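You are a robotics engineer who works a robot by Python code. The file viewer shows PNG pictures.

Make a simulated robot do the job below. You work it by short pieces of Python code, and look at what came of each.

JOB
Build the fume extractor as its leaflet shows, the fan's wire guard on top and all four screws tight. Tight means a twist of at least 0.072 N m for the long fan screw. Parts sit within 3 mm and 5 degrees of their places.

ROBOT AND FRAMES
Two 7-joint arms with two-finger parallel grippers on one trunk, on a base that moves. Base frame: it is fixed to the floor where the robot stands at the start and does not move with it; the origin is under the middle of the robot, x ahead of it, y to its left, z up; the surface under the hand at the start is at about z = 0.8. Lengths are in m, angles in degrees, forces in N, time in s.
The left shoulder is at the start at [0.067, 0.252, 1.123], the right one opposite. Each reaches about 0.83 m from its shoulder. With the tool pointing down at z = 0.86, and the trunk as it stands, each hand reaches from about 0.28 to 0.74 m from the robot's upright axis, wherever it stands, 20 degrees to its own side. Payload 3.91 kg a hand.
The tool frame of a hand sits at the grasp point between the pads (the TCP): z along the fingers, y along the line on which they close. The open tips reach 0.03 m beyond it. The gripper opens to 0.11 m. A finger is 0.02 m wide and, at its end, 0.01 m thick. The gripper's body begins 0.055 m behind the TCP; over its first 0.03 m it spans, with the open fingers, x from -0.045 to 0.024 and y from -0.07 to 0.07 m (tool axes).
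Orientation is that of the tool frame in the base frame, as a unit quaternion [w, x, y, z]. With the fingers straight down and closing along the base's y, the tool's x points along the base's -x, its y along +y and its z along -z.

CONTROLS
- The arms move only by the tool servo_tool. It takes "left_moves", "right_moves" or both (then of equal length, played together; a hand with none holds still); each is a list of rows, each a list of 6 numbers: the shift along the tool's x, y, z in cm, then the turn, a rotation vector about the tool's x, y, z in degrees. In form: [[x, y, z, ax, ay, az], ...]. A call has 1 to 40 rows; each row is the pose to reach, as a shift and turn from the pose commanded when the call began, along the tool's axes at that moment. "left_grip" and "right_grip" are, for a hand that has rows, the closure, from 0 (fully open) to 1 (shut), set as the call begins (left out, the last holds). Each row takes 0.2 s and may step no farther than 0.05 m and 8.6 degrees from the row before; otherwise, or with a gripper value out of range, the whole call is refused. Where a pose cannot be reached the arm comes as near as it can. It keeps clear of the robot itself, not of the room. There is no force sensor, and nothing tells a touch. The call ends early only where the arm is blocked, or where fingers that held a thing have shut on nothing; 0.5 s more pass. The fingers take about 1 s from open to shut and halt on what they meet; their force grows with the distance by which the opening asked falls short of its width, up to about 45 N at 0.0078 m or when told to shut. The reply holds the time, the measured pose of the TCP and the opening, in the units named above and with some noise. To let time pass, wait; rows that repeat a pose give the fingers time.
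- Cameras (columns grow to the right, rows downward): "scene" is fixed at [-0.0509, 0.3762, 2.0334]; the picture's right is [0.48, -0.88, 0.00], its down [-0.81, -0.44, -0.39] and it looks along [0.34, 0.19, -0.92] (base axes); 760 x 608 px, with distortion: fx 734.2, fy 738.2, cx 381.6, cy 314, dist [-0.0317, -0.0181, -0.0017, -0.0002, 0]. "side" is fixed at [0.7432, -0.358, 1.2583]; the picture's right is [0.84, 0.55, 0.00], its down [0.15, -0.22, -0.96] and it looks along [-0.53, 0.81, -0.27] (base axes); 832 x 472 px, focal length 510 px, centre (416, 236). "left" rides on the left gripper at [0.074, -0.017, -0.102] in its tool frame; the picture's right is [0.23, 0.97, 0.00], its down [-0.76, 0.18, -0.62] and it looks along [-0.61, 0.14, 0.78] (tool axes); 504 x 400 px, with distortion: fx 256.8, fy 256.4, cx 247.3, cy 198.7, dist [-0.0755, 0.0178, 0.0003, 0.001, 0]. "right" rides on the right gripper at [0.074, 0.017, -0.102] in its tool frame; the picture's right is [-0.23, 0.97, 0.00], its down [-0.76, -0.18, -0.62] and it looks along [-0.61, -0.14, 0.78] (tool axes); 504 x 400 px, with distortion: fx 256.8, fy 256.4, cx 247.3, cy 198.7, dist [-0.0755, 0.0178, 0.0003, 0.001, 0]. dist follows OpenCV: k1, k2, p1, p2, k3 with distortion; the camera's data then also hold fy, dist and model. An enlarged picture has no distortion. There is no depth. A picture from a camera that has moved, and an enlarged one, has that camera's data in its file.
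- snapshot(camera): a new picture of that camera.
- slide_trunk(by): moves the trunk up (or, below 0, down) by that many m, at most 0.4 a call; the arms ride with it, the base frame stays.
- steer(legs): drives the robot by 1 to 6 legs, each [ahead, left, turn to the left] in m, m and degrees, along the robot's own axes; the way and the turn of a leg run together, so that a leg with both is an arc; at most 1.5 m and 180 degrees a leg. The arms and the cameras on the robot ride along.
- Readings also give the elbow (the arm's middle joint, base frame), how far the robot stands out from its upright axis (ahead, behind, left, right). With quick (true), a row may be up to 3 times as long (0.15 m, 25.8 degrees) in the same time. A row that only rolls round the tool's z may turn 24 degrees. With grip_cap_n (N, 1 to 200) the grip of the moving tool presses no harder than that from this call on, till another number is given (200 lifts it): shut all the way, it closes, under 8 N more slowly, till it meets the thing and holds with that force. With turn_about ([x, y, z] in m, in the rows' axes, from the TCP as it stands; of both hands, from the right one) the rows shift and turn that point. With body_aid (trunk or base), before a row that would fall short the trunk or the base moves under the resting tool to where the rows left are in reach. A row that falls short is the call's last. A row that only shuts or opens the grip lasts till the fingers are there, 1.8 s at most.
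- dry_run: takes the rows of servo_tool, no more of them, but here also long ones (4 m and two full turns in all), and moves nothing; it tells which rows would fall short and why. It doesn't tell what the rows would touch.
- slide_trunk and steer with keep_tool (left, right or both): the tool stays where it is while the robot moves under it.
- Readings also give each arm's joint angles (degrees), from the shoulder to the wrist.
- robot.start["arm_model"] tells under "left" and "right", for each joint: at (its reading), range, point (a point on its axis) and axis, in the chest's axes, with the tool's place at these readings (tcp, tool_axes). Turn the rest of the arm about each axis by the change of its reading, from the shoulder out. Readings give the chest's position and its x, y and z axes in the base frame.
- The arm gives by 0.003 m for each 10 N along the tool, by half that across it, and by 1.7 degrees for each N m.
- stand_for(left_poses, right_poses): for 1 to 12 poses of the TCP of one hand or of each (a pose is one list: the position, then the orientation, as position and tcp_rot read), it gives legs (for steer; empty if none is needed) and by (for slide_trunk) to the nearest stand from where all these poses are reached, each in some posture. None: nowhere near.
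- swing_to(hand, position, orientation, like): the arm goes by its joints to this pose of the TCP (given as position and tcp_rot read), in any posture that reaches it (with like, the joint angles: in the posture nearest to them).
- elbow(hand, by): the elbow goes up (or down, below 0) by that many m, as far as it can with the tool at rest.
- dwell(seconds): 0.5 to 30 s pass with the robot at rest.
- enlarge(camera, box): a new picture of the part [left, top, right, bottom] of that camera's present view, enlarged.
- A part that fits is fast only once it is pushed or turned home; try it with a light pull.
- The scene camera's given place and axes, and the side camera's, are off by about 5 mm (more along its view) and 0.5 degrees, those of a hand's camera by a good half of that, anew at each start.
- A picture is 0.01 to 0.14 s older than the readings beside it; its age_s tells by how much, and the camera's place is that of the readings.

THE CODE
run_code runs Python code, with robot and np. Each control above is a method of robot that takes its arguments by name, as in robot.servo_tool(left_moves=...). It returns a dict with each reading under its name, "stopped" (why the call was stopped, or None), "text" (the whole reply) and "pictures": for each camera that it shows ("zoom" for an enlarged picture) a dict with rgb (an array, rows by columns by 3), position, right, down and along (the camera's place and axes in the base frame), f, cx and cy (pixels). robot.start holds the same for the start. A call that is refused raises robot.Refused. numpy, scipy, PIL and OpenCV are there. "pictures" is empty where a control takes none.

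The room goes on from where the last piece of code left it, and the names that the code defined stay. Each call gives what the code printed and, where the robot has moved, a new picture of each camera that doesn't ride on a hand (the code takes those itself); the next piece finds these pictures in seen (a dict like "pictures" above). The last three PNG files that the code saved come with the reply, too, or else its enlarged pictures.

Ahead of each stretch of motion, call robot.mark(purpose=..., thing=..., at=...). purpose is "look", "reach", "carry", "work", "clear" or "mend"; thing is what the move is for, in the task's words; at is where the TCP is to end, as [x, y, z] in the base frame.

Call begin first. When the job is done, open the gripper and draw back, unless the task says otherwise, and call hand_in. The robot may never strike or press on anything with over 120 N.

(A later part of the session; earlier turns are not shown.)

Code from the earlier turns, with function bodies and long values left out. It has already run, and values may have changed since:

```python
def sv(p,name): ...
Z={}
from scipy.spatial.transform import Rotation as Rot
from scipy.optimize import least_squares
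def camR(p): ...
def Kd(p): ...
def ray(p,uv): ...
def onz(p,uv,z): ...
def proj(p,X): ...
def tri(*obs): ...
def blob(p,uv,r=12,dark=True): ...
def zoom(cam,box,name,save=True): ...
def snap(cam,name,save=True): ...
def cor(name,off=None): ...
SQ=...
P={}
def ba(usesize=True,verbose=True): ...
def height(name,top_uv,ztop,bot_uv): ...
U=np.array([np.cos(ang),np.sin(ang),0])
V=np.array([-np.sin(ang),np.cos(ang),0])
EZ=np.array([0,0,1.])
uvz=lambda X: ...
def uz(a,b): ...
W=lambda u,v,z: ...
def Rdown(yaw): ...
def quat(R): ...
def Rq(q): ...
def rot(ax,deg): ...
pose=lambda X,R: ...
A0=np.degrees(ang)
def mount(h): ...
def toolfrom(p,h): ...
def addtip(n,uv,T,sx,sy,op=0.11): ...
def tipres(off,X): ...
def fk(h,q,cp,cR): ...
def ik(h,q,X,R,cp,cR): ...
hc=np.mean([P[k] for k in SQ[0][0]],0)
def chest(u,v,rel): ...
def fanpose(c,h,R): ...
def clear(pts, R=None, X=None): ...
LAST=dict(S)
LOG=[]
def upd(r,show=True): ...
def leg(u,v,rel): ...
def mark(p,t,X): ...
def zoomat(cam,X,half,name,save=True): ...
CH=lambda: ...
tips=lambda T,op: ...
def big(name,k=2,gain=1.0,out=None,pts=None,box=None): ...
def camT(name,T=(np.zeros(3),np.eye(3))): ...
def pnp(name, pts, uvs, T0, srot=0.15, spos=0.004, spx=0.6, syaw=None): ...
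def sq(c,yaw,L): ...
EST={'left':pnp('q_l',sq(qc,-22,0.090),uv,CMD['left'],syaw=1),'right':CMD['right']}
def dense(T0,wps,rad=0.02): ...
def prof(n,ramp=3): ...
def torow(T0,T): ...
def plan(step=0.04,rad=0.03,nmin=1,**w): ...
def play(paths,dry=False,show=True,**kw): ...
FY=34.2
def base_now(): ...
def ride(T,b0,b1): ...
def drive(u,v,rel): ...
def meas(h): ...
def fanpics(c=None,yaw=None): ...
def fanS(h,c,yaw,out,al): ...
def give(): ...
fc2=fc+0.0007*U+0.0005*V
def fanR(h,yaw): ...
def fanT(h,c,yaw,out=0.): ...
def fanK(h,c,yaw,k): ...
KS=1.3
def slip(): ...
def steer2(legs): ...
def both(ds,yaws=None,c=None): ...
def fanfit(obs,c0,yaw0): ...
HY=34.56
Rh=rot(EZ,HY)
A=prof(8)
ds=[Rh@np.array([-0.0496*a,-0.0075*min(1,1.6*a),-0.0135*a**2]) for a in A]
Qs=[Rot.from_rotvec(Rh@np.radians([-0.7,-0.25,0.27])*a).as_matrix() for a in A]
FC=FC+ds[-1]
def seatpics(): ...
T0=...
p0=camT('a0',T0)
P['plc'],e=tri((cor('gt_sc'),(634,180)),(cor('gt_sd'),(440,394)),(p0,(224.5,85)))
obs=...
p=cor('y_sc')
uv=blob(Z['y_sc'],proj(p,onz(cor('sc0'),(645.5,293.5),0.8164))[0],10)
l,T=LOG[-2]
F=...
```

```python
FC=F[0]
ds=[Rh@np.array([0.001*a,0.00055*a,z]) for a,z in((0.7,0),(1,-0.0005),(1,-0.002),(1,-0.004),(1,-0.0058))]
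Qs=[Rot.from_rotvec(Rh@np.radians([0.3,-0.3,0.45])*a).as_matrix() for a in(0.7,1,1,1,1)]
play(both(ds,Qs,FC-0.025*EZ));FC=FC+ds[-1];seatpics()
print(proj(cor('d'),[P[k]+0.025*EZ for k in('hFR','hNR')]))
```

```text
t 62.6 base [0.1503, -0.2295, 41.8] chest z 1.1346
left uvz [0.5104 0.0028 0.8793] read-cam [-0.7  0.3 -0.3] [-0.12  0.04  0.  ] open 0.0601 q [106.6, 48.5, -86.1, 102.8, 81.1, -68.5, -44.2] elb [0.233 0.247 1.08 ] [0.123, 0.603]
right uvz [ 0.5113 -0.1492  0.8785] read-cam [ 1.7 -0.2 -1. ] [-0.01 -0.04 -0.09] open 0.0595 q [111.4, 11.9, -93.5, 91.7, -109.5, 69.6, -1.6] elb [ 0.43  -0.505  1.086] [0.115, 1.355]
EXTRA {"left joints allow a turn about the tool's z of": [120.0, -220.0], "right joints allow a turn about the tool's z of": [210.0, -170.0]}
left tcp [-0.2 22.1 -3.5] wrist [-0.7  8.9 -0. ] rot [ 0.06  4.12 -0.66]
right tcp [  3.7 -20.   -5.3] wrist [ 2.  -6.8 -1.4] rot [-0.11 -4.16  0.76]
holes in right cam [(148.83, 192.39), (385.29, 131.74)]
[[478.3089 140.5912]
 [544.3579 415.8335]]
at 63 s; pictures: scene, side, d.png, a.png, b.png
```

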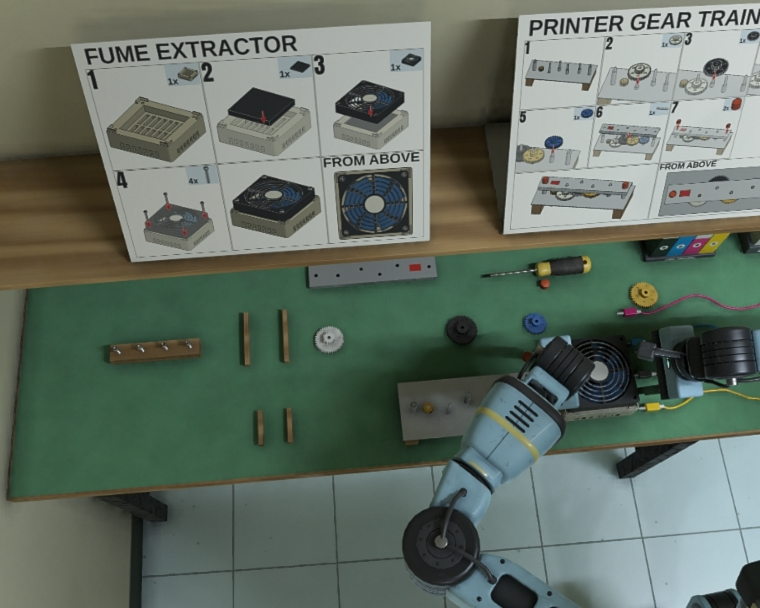

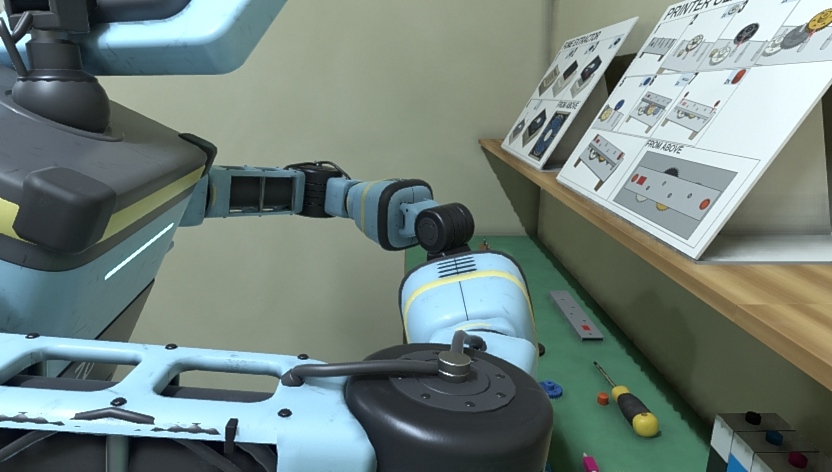

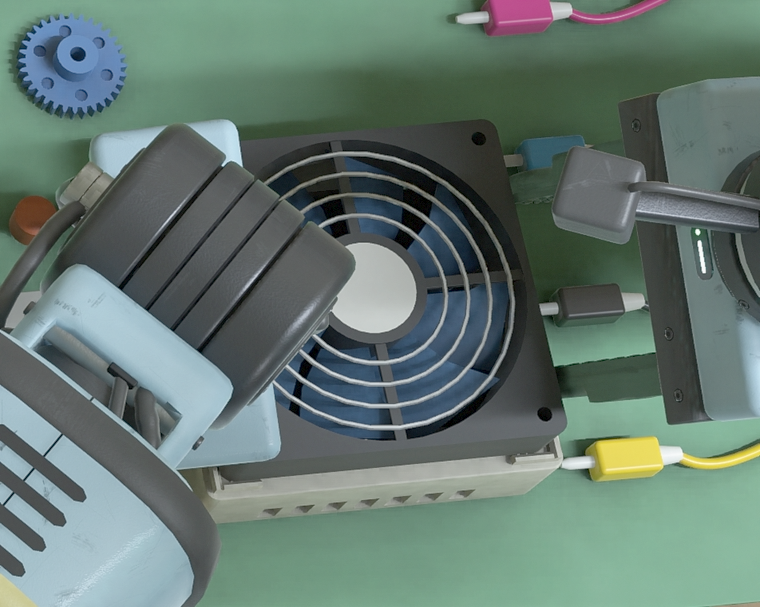

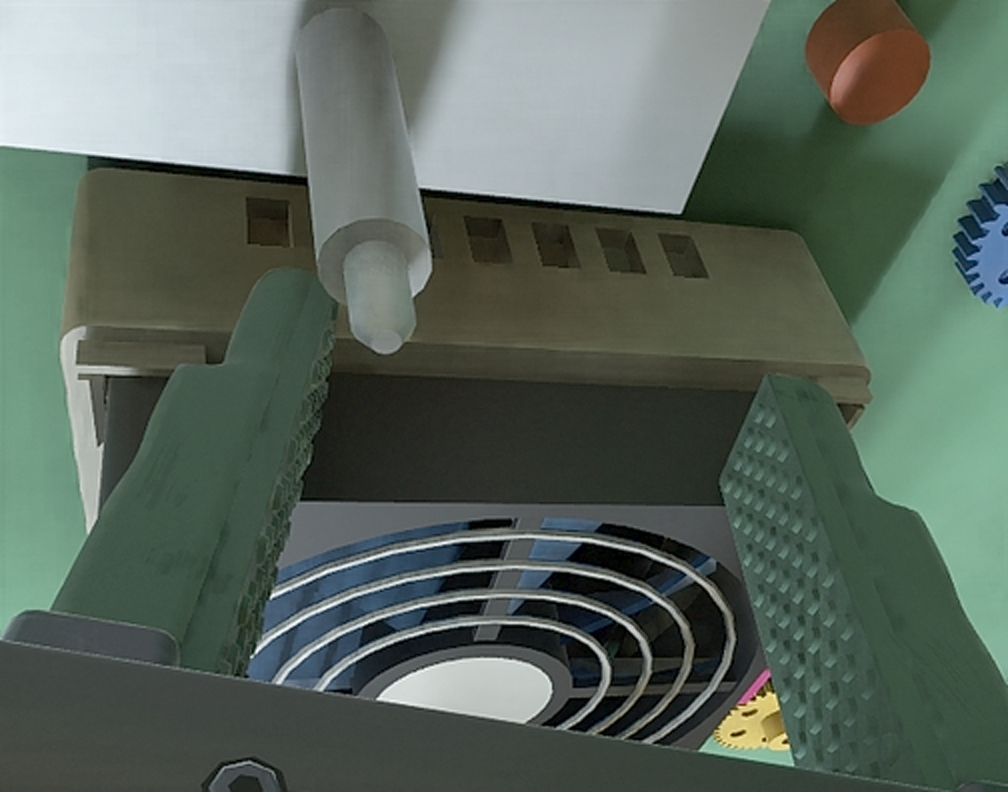

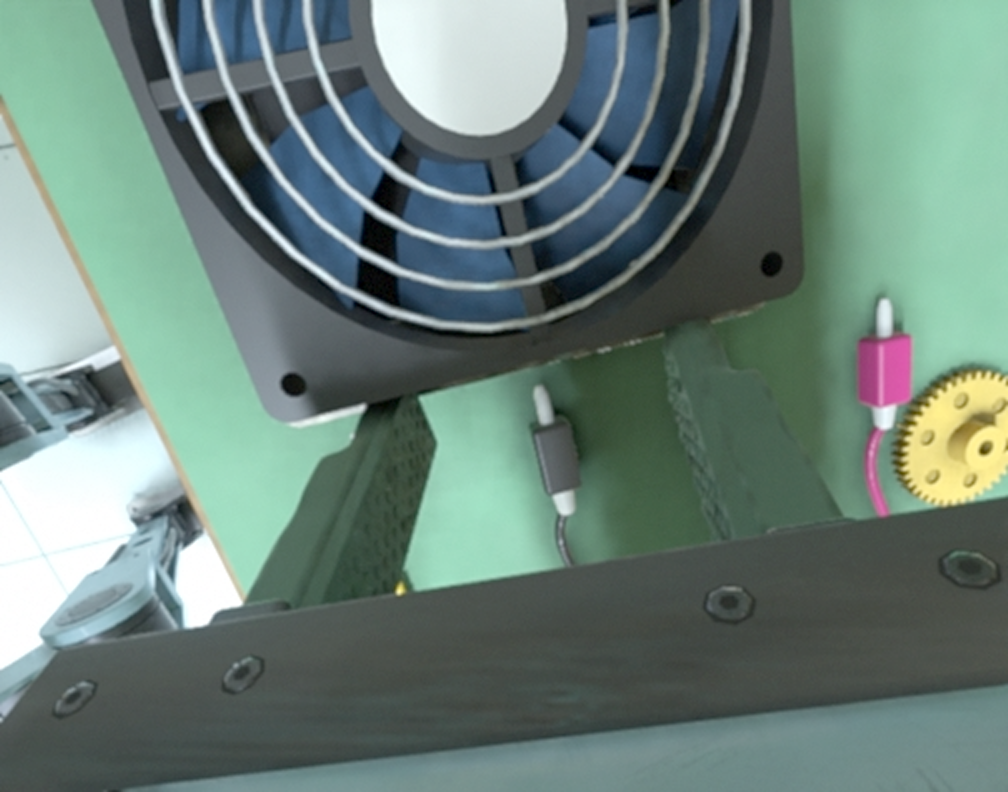

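```python
def fanrel(h,k,dz):
    A_=fanK(h,fc2,FY,KS);B_=fanK(h,fc2,FY,k);E=EST[h];M=E[1]@A_[1].T
    return E[0]+M@(B_[0]-A_[0])+dz*EZ,M@B_[1]
seq=[(KS,-0.001),(KS,-0.0016),(0.9,-0.0016),(0.45,-0.0016),(0.05,-0.0012),(-0.4,0.0)]
pa={h:[fanrel(h,k,dz) for k,dz in seq] for h in EST}
play({h:pa[h][:2] for h in pa},show=False)
mark('clear','fan',pa['left'][-1][0])
play({h:pa[h][2:] for h in pa});seatpics()
```

```text
EXTRA {"left joints allow a turn about the tool's z of": [120.0, -220.0], "right joints allow a turn about the tool's z of": [210.0, -170.0]}
t 64.6 base [0.1503, -0.2295, 41.8] chest z 1.1338
left uvz [0.5112 0.0043 0.8772] read-cam [-1.8  0.3 -1.3] [-0.11 -0.07 -0.01] open 0.0598 q [106.4, 48.5, -86.2, 102.8, 80.4, -68.9, -43.9] elb [0.233 0.248 1.078] [0.124, 0.602]
right uvz [ 0.5126 -0.1542  0.878 ] read-cam [ 1.1 -0.4  0.1] [-0.02  0.02 -0.09] open 0.0595 q [111.6, 12.3, -93.9, 91.9, -109.6, 70.1, -1.7] elb [ 0.431 -0.507  1.086] [0.115, 1.357]
EXTRA {"left joints allow a turn about the tool's z of": [130.0, -220.0], "right joints allow a turn about the tool's z of": [210.0, -170.0]}
left tcp [-2.  -2.2 -2.2] wrist [-1.1 -2.1 -2. ] rot [ 0.27 -0.04  0.07]
right tcp [-2.7 -0.4 -1. ] wrist [-3.1  0.2 -0.9] rot [-0.1  -0.19  0.07]
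holes in right cam [(152.85, 187.14), (380.29, 122.52)]
at 65 s; pictures: scene, side, d.png, a.png, b.png
```

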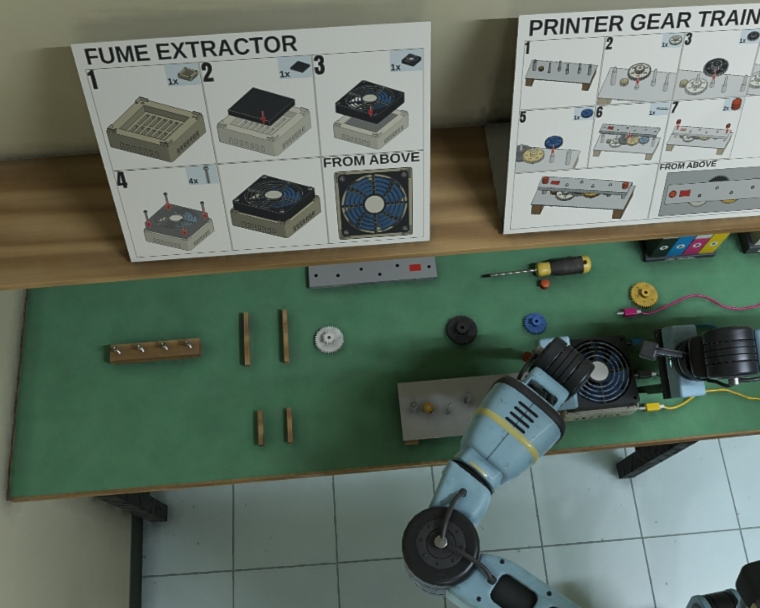

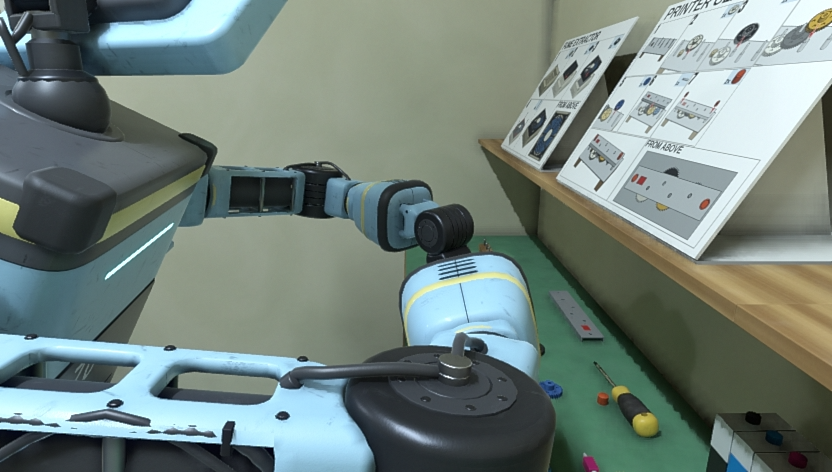

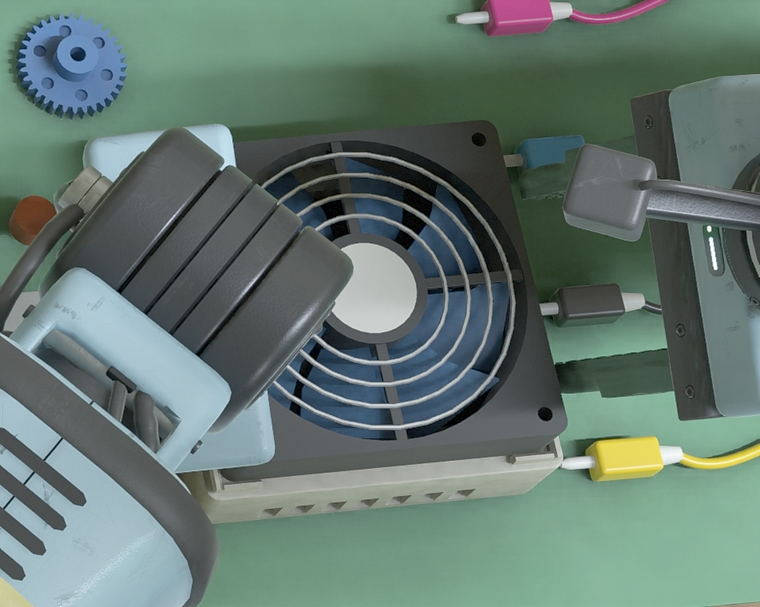

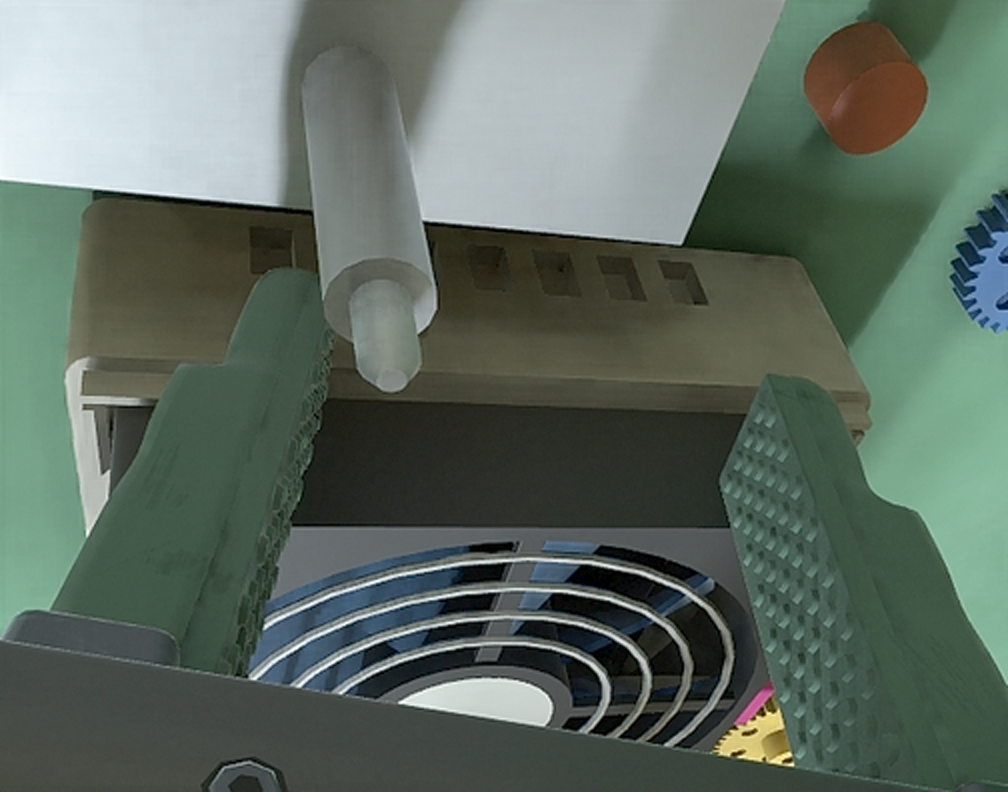

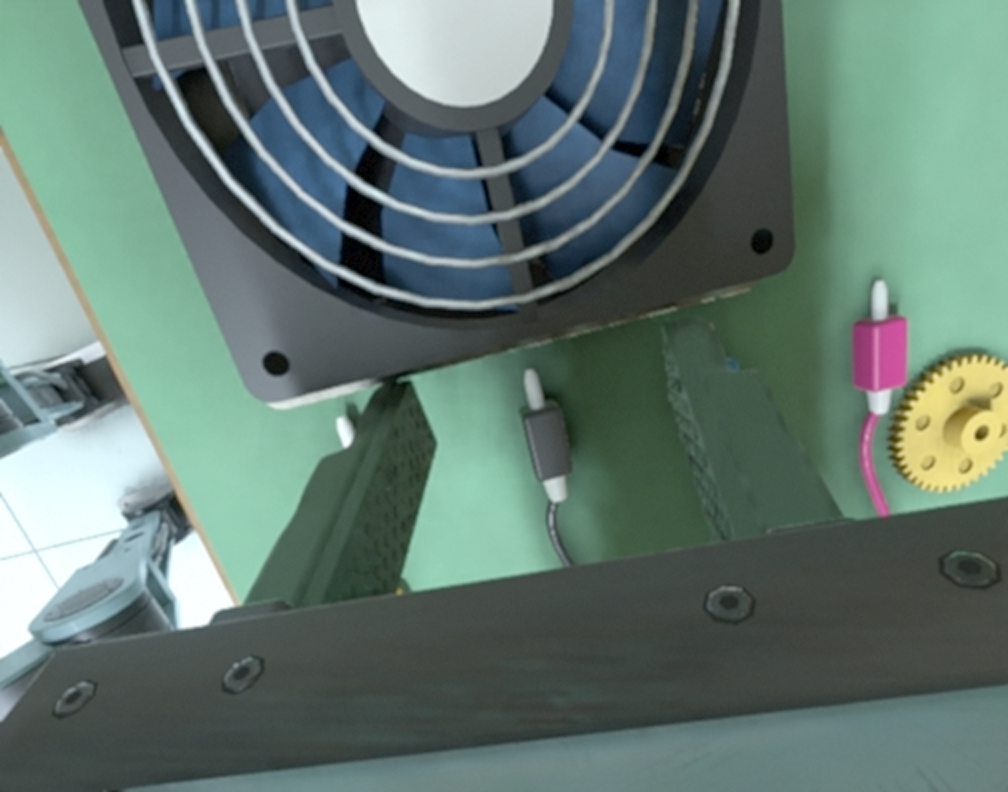

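```python
for h in EST: EST[h]=meas(h)
S3=(0.045,0.07,-15);b3=(W(S3[0],S3[1],0),rot(EZ,A0+S3[2]))
def Rtilt(yaw,t=18): return rot(rot(EZ,yaw)[:,1],-t)@Rdown(yaw)
tipT=lambda X,R,d=0.03:(X-d*R[:,2],R)
lw=ride((W(0.53,0.30,0.955),Rtilt(A0-15)),b3,base_now());rw=ride((W(0.31,-0.30,0.98),Rdown(A0-15-70)),b3,base_now())
print(uvz(lw[0]),uvz(rw[0]))
q,n,pts=ik('left',LAST['left_joint angles'],*lw,*CH());print(q.round(),n)
for nm,T in [('s4',tipT(P['s4']+0.022*EZ,Rtilt(A0+15))),('s1',tipT(P['s1']+0.022*EZ,Rtilt(A0+25)))]+[(k,tipT(P[k]+0.065*EZ,Rtilt(A0))) for k in SQ[0][0]]+[(k,tipT(P[k]+0.03*EZ,Rdown(A0))) for k in SQ[0][0]]:
    q,n,pts=ik('left',q,*T,*chest(*S3));print(nm,q.round(),round(n,4),uvz(pts[3]),uvz(pts[5]),clear(pts))
pa=plan(step=0.045,rad=0.04,left=[(EST['left'][0]+0.085*EZ,EST['left'][1]),lw],right=[(EST['right'][0]+0.06*EZ-0.02*V,EST['right'][1]),rw]);play(pa,dry=True)
print([uvz(a[0]).round(3) for a in pa['left']])
```

```text
[0.3539 0.1267 0.955 ] [ 0.3854 -0.5116  0.98  ]
[109.  81. -79. 136.  77. -83.  55.] 1.3834469177060473e-06
s4 [104.  94. -86.  87.  84. -64.  25.] 0.0 [0.2663 0.6172 1.1241] [0.5704 0.6086 1.0723] (np.float64(0.022), np.float64(0.233))
s1 [104.  90. -86.  59.  92. -63.  10.] 0.0 [0.2898 0.6096 1.1175] [0.5734 0.7229 1.0724] (np.float64(0.019), np.float64(0.24))
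hFL [112.  19. -84. 101.  67. -97.  95.] 0.0001 [0.5082 0.289  1.0899] [ 0.5012 -0.0186  1.1141] (np.float64(0.066), np.float64(0.561))
hFR [113.   1. -85.  79.  66. -95.  92.] 0.0001 [0.4897 0.1843 1.0954] [ 0.5026 -0.1236  1.1141] (np.float64(0.071), np.float64(0.666))
hNR [ 111.   -2.  -85.   95.   67. -102.  109.] 0.0 [0.4835 0.1704 1.0866] [ 0.3977 -0.1249  1.1141] (np.float64(0.095), np.float64(0.68))
hNL [ 110.   15.  -84.  117.   68. -105.  113.] 0.0 [0.5059 0.2665 1.0799] [ 0.3963 -0.02    1.1143] (np.float64(0.075), np.float64(0.584))
hFL [107.  18. -80.  87.  79. -96.  83.] 0.0001 [0.5044 0.2821 1.0639] [ 0.5692 -0.0186  1.0899] (np.float64(0.016), np.float64(0.568))
hFR [109.  -2. -81.  63.  78. -94.  79.] 0.0 [0.4824 0.1718 1.0748] [ 0.5707 -0.1236  1.0899] (np.float64(0.015), np.float64(0.678))
hNR [106.  -0. -82.  85.  77. -97.  99.] 0.0 [0.4834 0.1817 1.0589] [ 0.4657 -0.1249  1.0899] (np.float64(0.1), np.float64(0.668))
hNL [104.  18. -81. 107.  79. -99. 103.] 0.0 [0.5017 0.2838 1.0501] [ 0.4643 -0.02    1.09  ] (np.float64(0.086), np.float64(0.566))
dry 18 every row is in reach
[array([0.511, 0.005, 0.885]), array([0.511, 0.005, 0.908]), array([0.51 , 0.006, 0.941]), array([0.503, 0.011, 0.96 ]), array([0.492, 0.02 , 0.961]), array([0.48 , 0.029, 0.96 ]), array([0.468, 0.038, 0.96 ]), array([0.456, 0.047, 0.959]), array([0.444, 0.057, 0.959]), array([0.432, 0.066, 0.958]), array([0.42 , 0.075, 0.958]), array([0.408, 0.084, 0.957]), array([0.397, 0.093, 0.957]), array([0.385, 0.103, 0.956]), array([0.373, 0.112, 0.956]), array([0.363, 0.12 , 0.955]), array([0.356, 0.125, 0.955]), array([0.354, 0.127, 0.955])]
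at 65 s; pictures: scene, side
```

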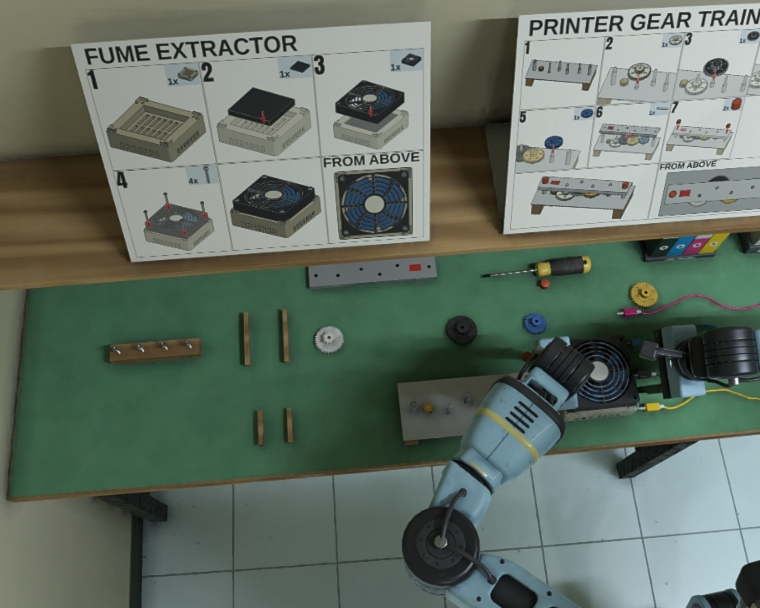

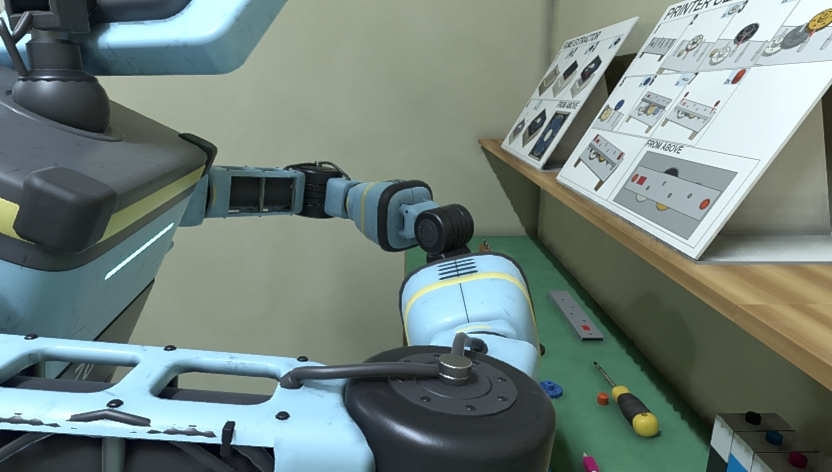

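```python
mark('clear','fan',lw[0])
G=lambda w:1-w/0.11
play(pa,left_grip=G(0.022))
mark('reach','screw',P['s4']+0.025*EZ)
hd=np.degrees(np.arctan2(-LAST['chest axes'][1][0],LAST['chest axes'][1][1]))
upd(robot.steer(legs=[leg(*S3)]))
for h in EST: EST[h]=meas(h)
zoomat('side',hc+0.01*EZ,75,'hs',False);big('hs',1,1.6,pts=proj(cor('hs'),[P[k]+0.025*EZ for k in SQ[0][0]]))
snap('left','l4');snap('right','r4')
```

```text
t 68.5 base [0.1503, -0.2295, 41.8] chest z 1.1342
left uvz [0.3534 0.1274 0.9563] read-cam [-1.9 -0.2 -1.4] [-0.11 -0.09 -0.08] open 0.022 q [110.2, 82.0, -79.8, 135.9, 76.1, -81.8, 54.7] elb [0.058 0.32  1.12 ] [0.29, 0.53]
right uvz [ 0.3869 -0.5133  0.9806] read-cam [-0.5  0.9 -0.9] [0.06 0.06 0.04] open 0.0595 q [123.6, 71.7, -86.4, 137.0, -82.1, 94.7, -44.2] elb [ 0.272 -0.797  1.14 ] [0.197, 1.647]
EXTRA {"left joints allow a turn about the tool's z of": [220.0, -110.0], "right joints allow a turn about the tool's z of": [210.0, -120.0]}
t 72.4 base [-0.0018, 0.085, 18.8] chest z 1.1354
left uvz [0.5304 0.3002 0.9553] read-cam [-2.  -0.5 -1.8] [-0.03  0.08  0.07] open 0.022 q [110.2, 82.0, -79.8, 135.9, 76.1, -81.8, 54.6] elb [0.334 0.592 1.121] [0.111, 0.258]
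right uvz [ 0.3078 -0.3029  0.9811] read-cam [ 0.7  0.4 -0.8] [ 0.08 -0.09  0.04] open 0.0595 q [123.6, 71.7, -86.4, 137.0, -82.2, 94.7, -44.2] elb [ 0.092 -0.519  1.141] [0.274, 1.369]
at 72 s; pictures: scene, side, hs.png, l4.png, r4.png
```

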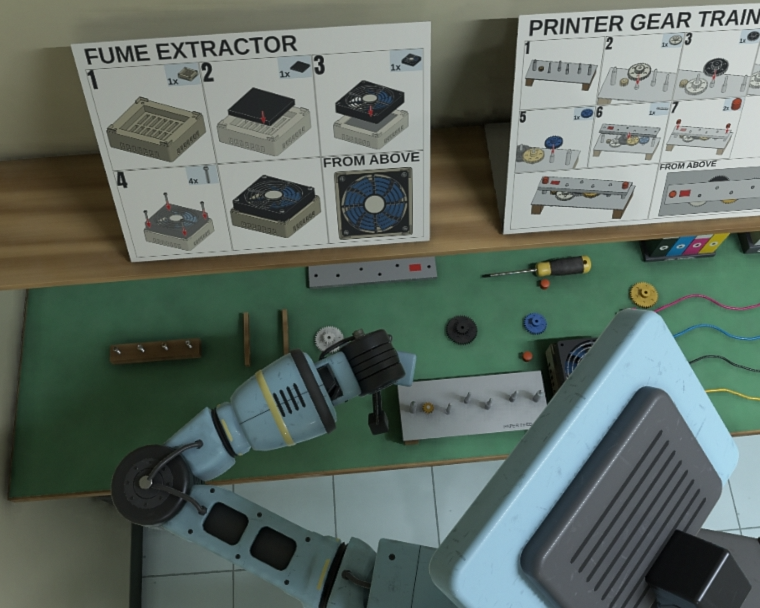

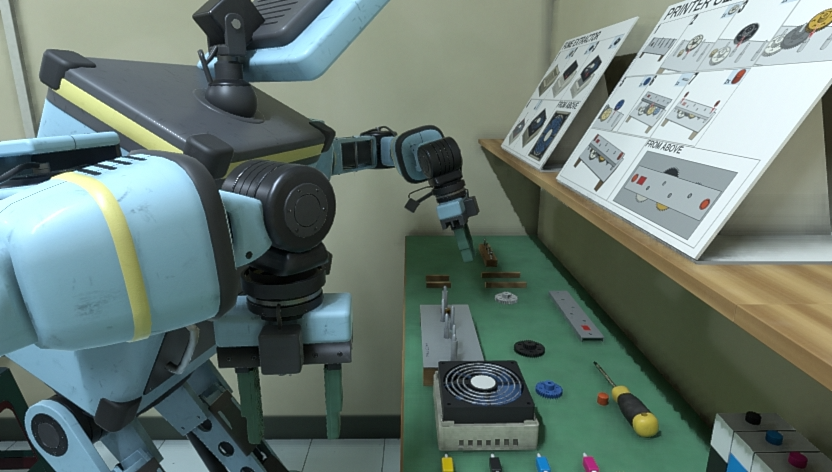

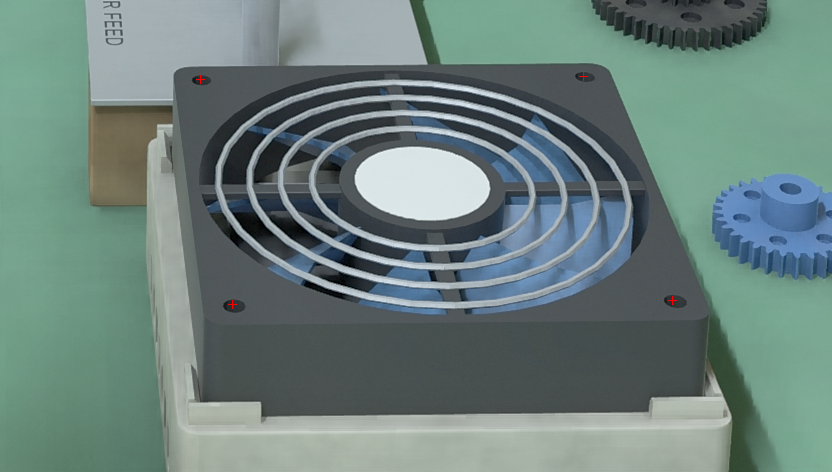

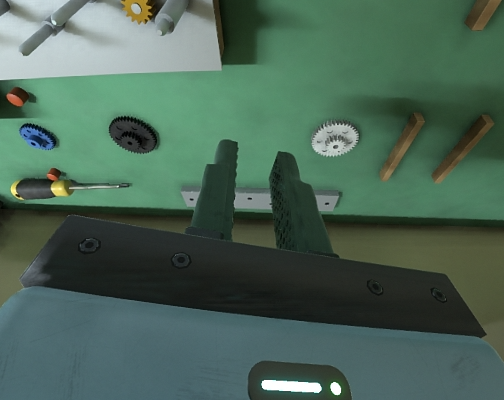

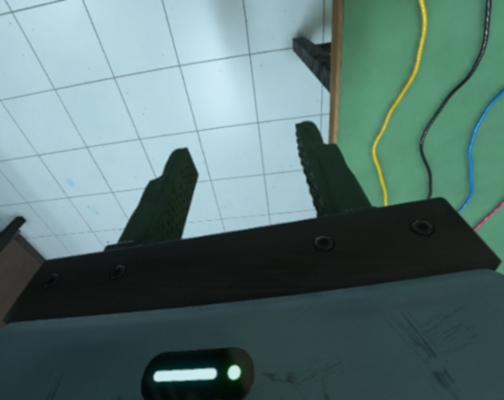

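```python
GP=np.array([0.002,0,0.0265]) # where the middle of the screw's head is to sit, in the tool's frame
headT=lambda Hd,R:(Hd-R@GP,R)
def chk(pa,h='left'):
    q=LAST[h+'_joint angles'];o=[]
    for T in pa[h]: q,n,pts=ik(h,q,*T,*CH());o.append(float(clear(pts)[0]))
    print('rows',len(o),'min shelf gap',min(o),'q end',q.round());return min(o)
Rs=Rtilt(A0+15,20);Hd=P['s4']-0.0023*EZ
pa=plan(step=0.046,rad=0.06,left=[headT(Hd+0.05*EZ-0.02*U-0.02*V,Rs),headT(Hd+0.016*EZ,Rs)])
assert chk(pa)>0.015
play(pa)
def screwpics(k):
    zoom('left',[185,105,345,232],'a',False);big('a',2,1.3,pts=proj(camT('a',meas('left')),[P[k],P[k]-0.02*EZ]))
    zoomat('side',P[k]+0.005*EZ,35,'c',False);big('c',1,1.3,pts=proj(cor('c'),tips(meas('left'),LAST['left_opening'])+[P[k]]))
screwpics('s4')
```

```text
rows 11 min shelf gap 0.032 q end [104.  95. -89.  88.  83. -59.  26.]
t 74.9 base [-0.0018, 0.0852, 18.8] chest z 1.1352
left uvz [0.6298 0.6243 0.8807] read-cam [-0.3 -1.1 -1.2] [0.03 0.12 0.01] open 0.022 q [100.9, 94.7, -86.1, 87.7, 82.8, -59.0, 26.3] elb [0.266 0.619 1.127] [0.032, 0.231]
EXTRA {"left joints allow a turn about the tool's z of": [190.0, -140.0]}
at 75 s; pictures: scene, side, a.png, c.png
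```

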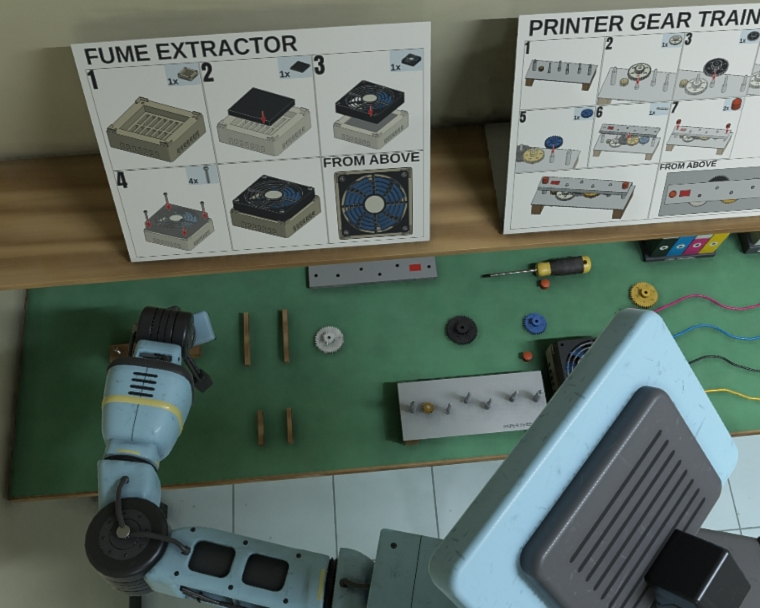

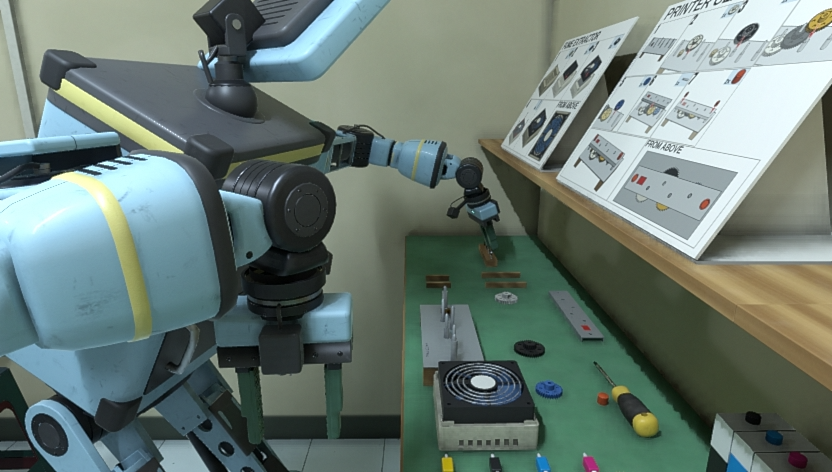

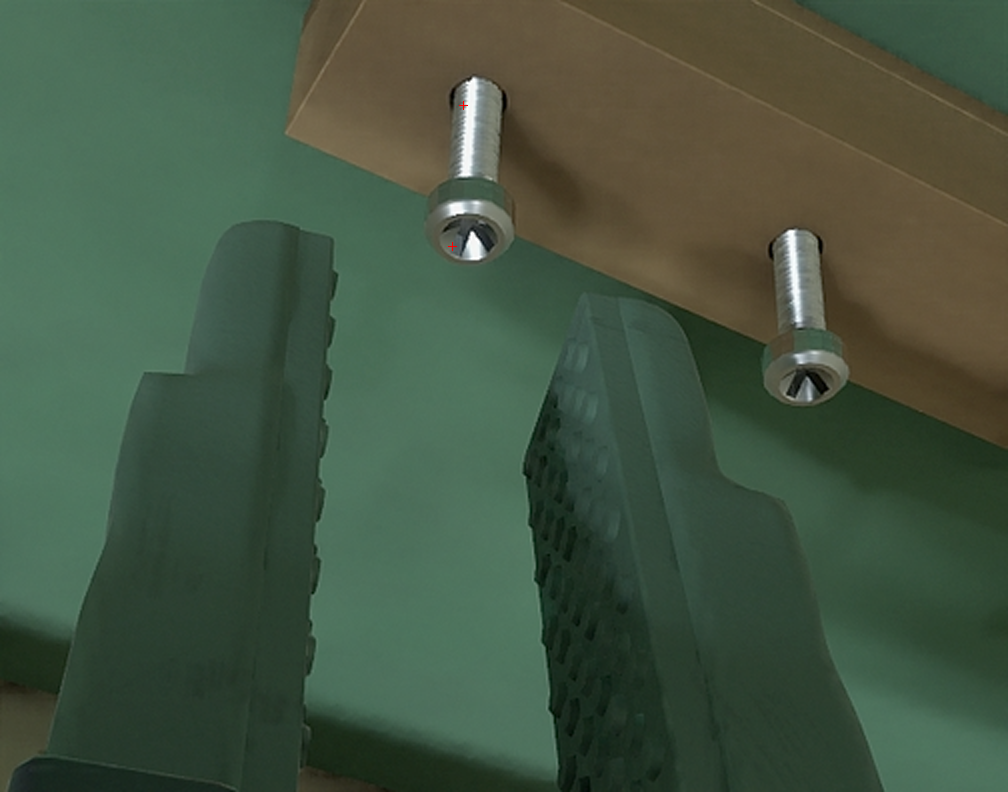

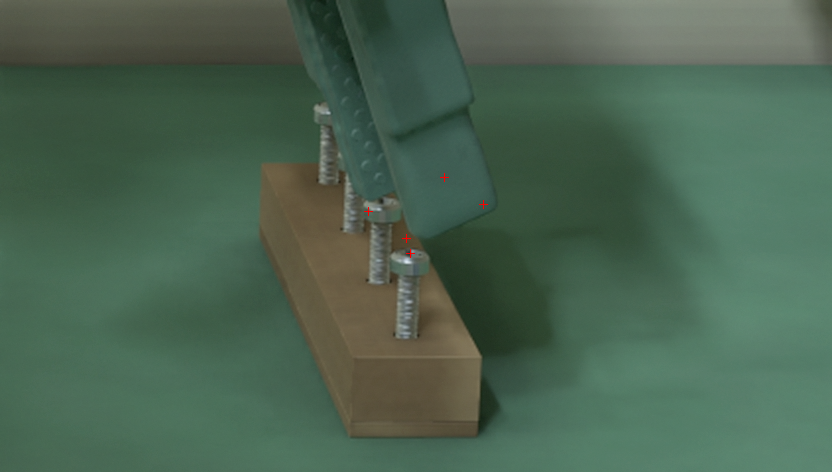

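```python
def locate(hobs,sobs=(),T0=None,spos=0.002,srot=0.1,quiet=False):
    # hobs: (picture, world point, pixel); sobs: (fixed picture, point in tool, pixel)
    T0=T0 or meas('left')
    def mk(x): return T0[0]+x[:3],Rot.from_rotvec(x[3:]).as_matrix()@T0[1]
    def f(x):
        T=mk(x);res=[]
        for n,X,uv in hobs: res+=list((proj(camT(n,T),X)[0]-uv)/0.8)
        for n,q,uv in sobs: res+=list((proj(cor(n),T[0]+T[1]@q)[0]-uv)/1.5)
        return np.r_[res,x[:3]/spos,x[3:]/np.radians(srot)]
    s=least_squares(f,np.zeros(6),x_scale=1e-3);T=mk(s.x)
    if not quiet: print('loc shift',(uvz(s.x[:3])*1000).round(2),'vs EST',(uvz(T[0]-EST['left'][0])*1000).round(2),'rot vs EST',np.degrees(Rot.from_matrix(T[1]@EST['left'][1].T).as_rotvec()).round(2),'res',s.fun[:-6].round(1))
    return T
H2=lambda u,v:np.array([u,v])/2
T=locate([('a',P['s4'],H2(470,237)),('a',P['s3'],H2(806,383))],[('c',[.01,.011,.03],(361,201))])
print(T[1].T@(P['s4']-T[0]))
```

```text
loc shift [-1.61 -2.59  3.73] vs EST [-1.35 -2.99  3.58] rot vs EST [ 0.07  0.1  -0.1 ] res [-0.1  1.2 -0.6 -0.4  2.2 -1. ]
[0.006  0.0025 0.0435]
at 75 s; pictures: none, as the robot has not moved
```

```python
o,v=ray(camT('a',T),H2(470,237));EST['left']=(T[0]+0.0008*v,EST['left'][1])
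play(plan(step=0.009,rad=0.005,left=[headT(Hd+0.008*EZ,Rs),headT(Hd,Rs)]),left_grip=G(0.016));screwpics('s4')
print(proj(camT('a',EST['left']),[P['s4'],P['s3']])*2,proj(cor('c'),tips(EST['left'],0.016)))
```

```text
t 76.0 base [-0.0018, 0.0852, 18.8] chest z 1.1352
left uvz [0.6301 0.627  0.862 ] read-cam [-1.3  0.7 -1. ] [ 0.06 -0.12  0.04] open 0.0161 q [99.1, 93.9, -87.5, 86.3, 83.2, -55.8, 26.1] elb [0.27  0.618 1.125] [0.043, 0.232]
EXTRA {"left joints allow a turn about the tool's z of": [190.0, -140.0]}
[[438.5969 373.5113]
 [802.7046 516.9766]] [[370.0831 279.6799]
 [397.5303 299.7849]
 [445.5105 245.6416]
 [473.6998 265.342 ]]
at 76 s; pictures: scene, side, a.png, c.png
```

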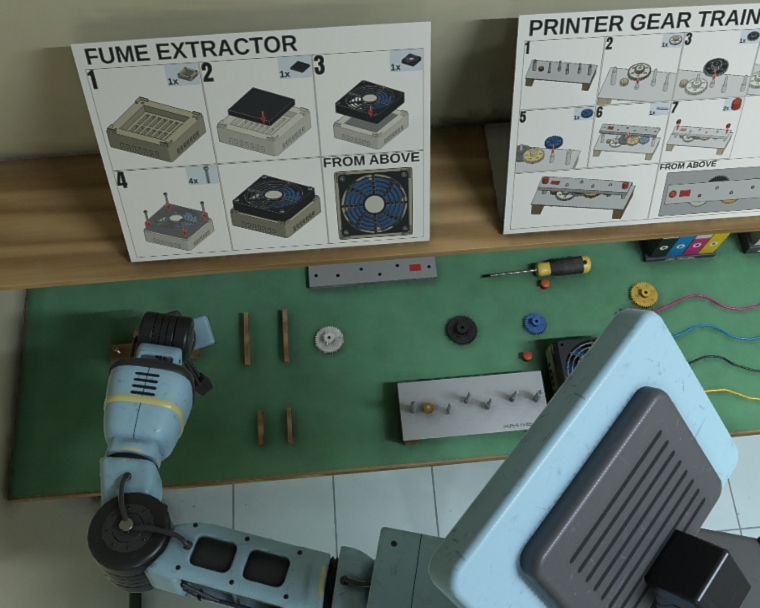

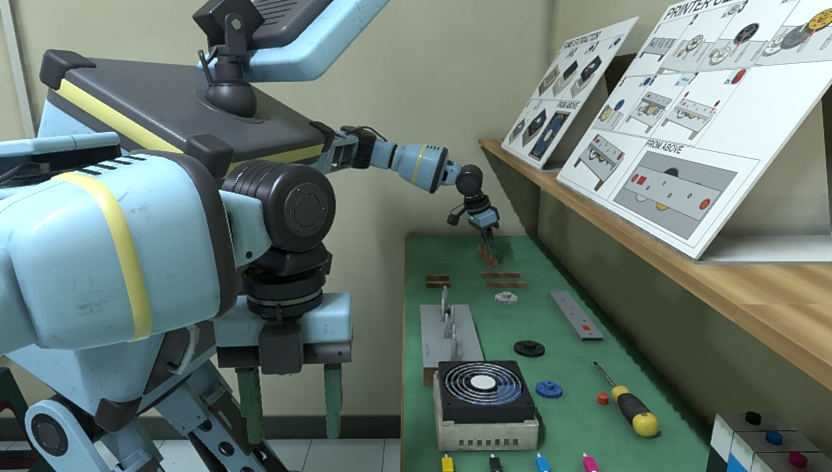

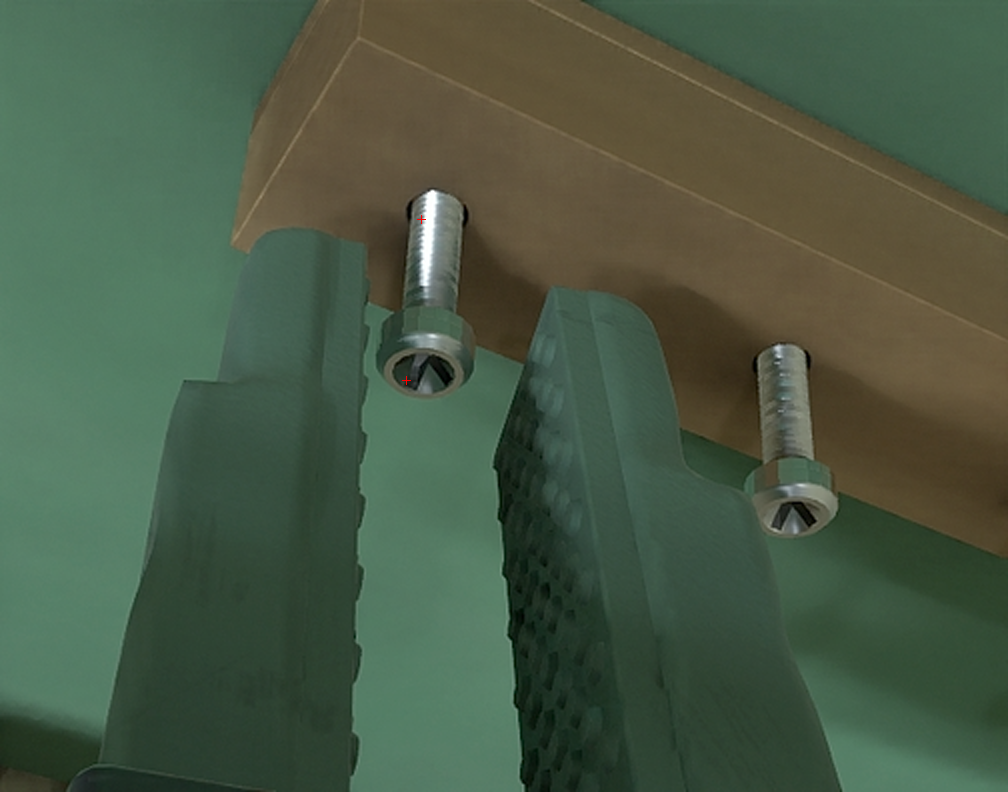

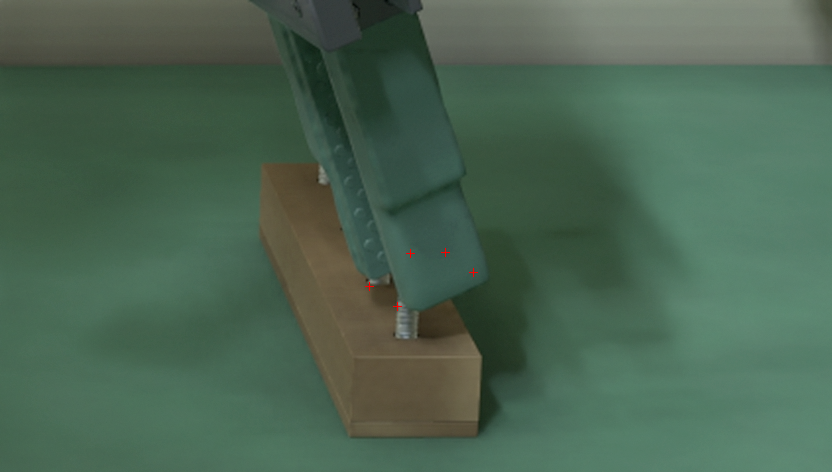

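```python
X,R=EST['left'];X=X-0.0012*R[:,1]
play({'left':[(X,R)]},left_grip=1.0,grip_cap_n=25);screwpics('s4')
```

```text
t 76.8 base [-0.0018, 0.0852, 18.8] chest z 1.1352
left uvz [0.6315 0.625  0.8622] read-cam [-1.7  0.3  0.4] [-0.05 -0.01  0.14] open 0.0081 q [99.1, 93.6, -87.4, 86.3, 83.0, -55.9, 26.3] elb [0.272 0.617 1.124] [0.042, 0.233]
EXTRA {"left joints allow a turn about the tool's z of": [190.0, -140.0]}
at 77 s; pictures: scene, side, a.png, c.png
```

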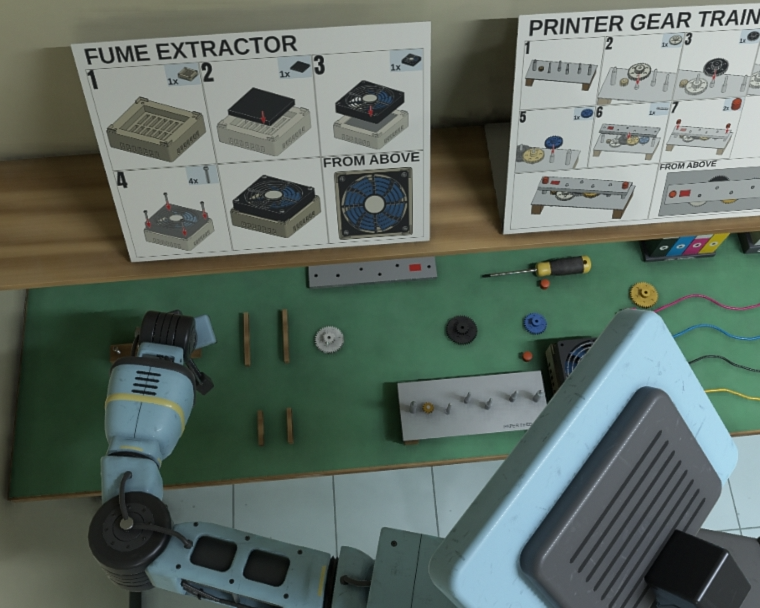

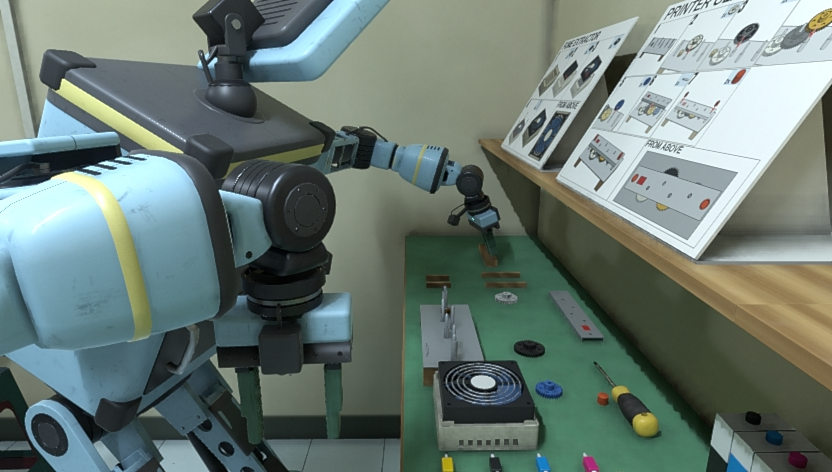

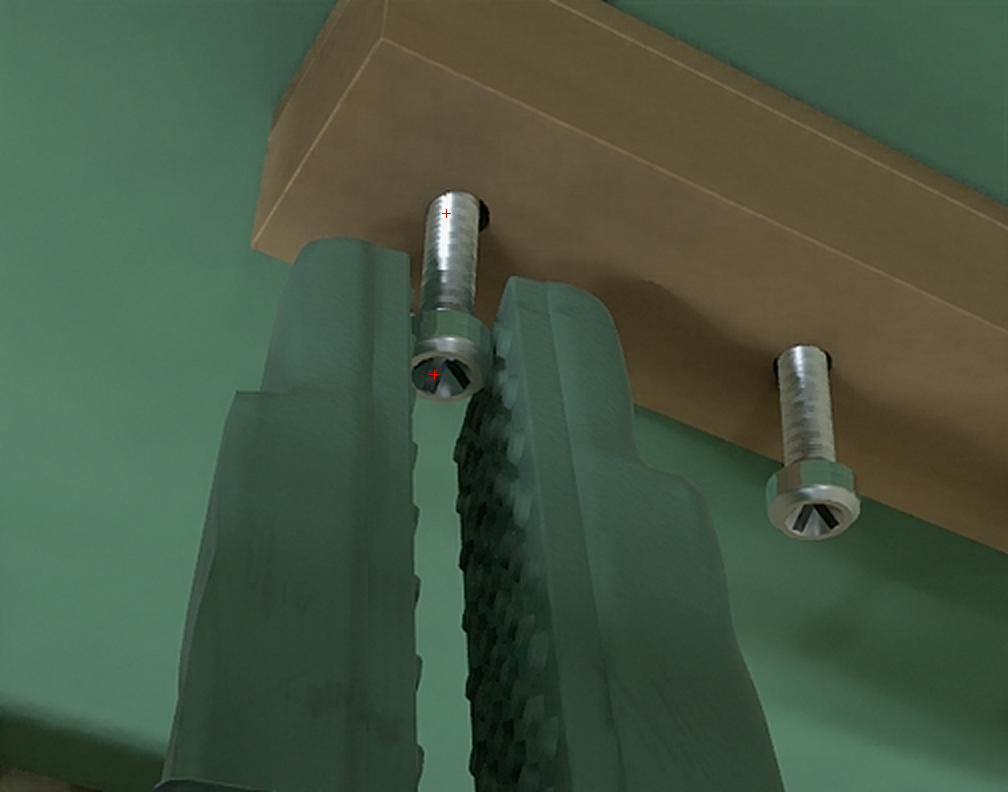

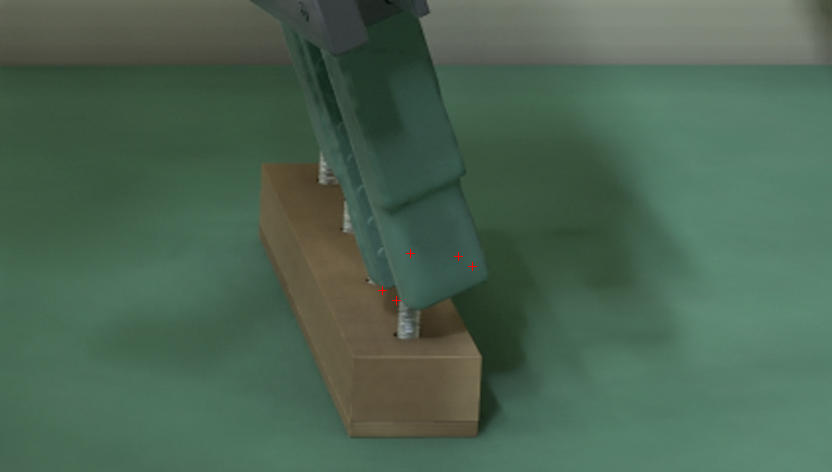

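```python
HOLE={k:P['h'+k]+0.025*EZ+0.0002*U for k in('FL','FR','NR','NL')}
p=cor('hs')
for k,uv in(('FL',(584.5,76.5)),('FR',(675,301.5)),('NR',(234,305.5)),('NL',(201.5,80))): print(k,uvz(onz(p,uv,0.8649)-HOLE[k])*1000)
Ri=Rtilt(A0,20)
def carry(k,hover=0.007,SL=0.0325):
    X,R=EST['left'];up=[(X+z*EZ,R) for z in(0.003,0.009,0.016)]
    Hh=HOLE[k]+(SL+hover)*EZ;Ht=Hh.copy();Ht[2]=0.94
    H1=X+R@GP-0.05*U-0.08*V;H1[2]=0.90;H3=W(0.56 if k[0]=='F' else 0.53,0.3,0.94)
    E=EST['left'];EST['left']=up[-1]
    pa=plan(step=0.046,rad=0.04,left=[(X+0.03*EZ-0.002*U,R),headT(H1,R),headT(H3,Ri),headT(Ht+0.015*V,Ri),headT(Hh,Ri)]);EST['left']=E
    pa={'left':up+pa['left']};assert chk(pa)>0.014
    mark('carry','screw',headT(HOLE[k]+0.012*EZ,Ri)[0]);play(pa)
def inspics(k):
    zoom('left',[185,75,345,202],'a',False);big('a',2,1.6,pts=proj(camT('a',meas('left')),[HOLE[k]]))
    zoomat('side',HOLE[k]+0.015*EZ,45,'c',False);big('c',1,1.6)
carry('FR');inspics('FR');snap('left','l5',False);big('l5',2,1.5)
```

```text
FL [ 0.1119 -0.0587  0.0599]
FR [ 0.2212 -0.5119  0.0775]
NR [ 0.1861 -0.4101  0.0823]
NL [ 0.1057 -0.2063 -0.0549]
rows 24 min shelf gap 0.028 q end [111.   0. -84.  80.  62. -95.  92.]
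t 82.1 base [-0.0018, 0.0852, 18.8] chest z 1.1357
left uvz [ 0.5667 -0.121   0.9277] read-cam [-1.4 -0.2 -0.2] [-0.13 -0.3   0.11] open 0.0076 q [111.7, 1.2, -85.6, 80.2, 63.1, -94.1, 92.3] elb [0.49  0.188 1.093] [0.073, 0.662]
EXTRA {"left joints allow a turn about the tool's z of": [270.0, -100.0]}
at 82 s; pictures: scene, side, a.png, c.png, l5.png
```

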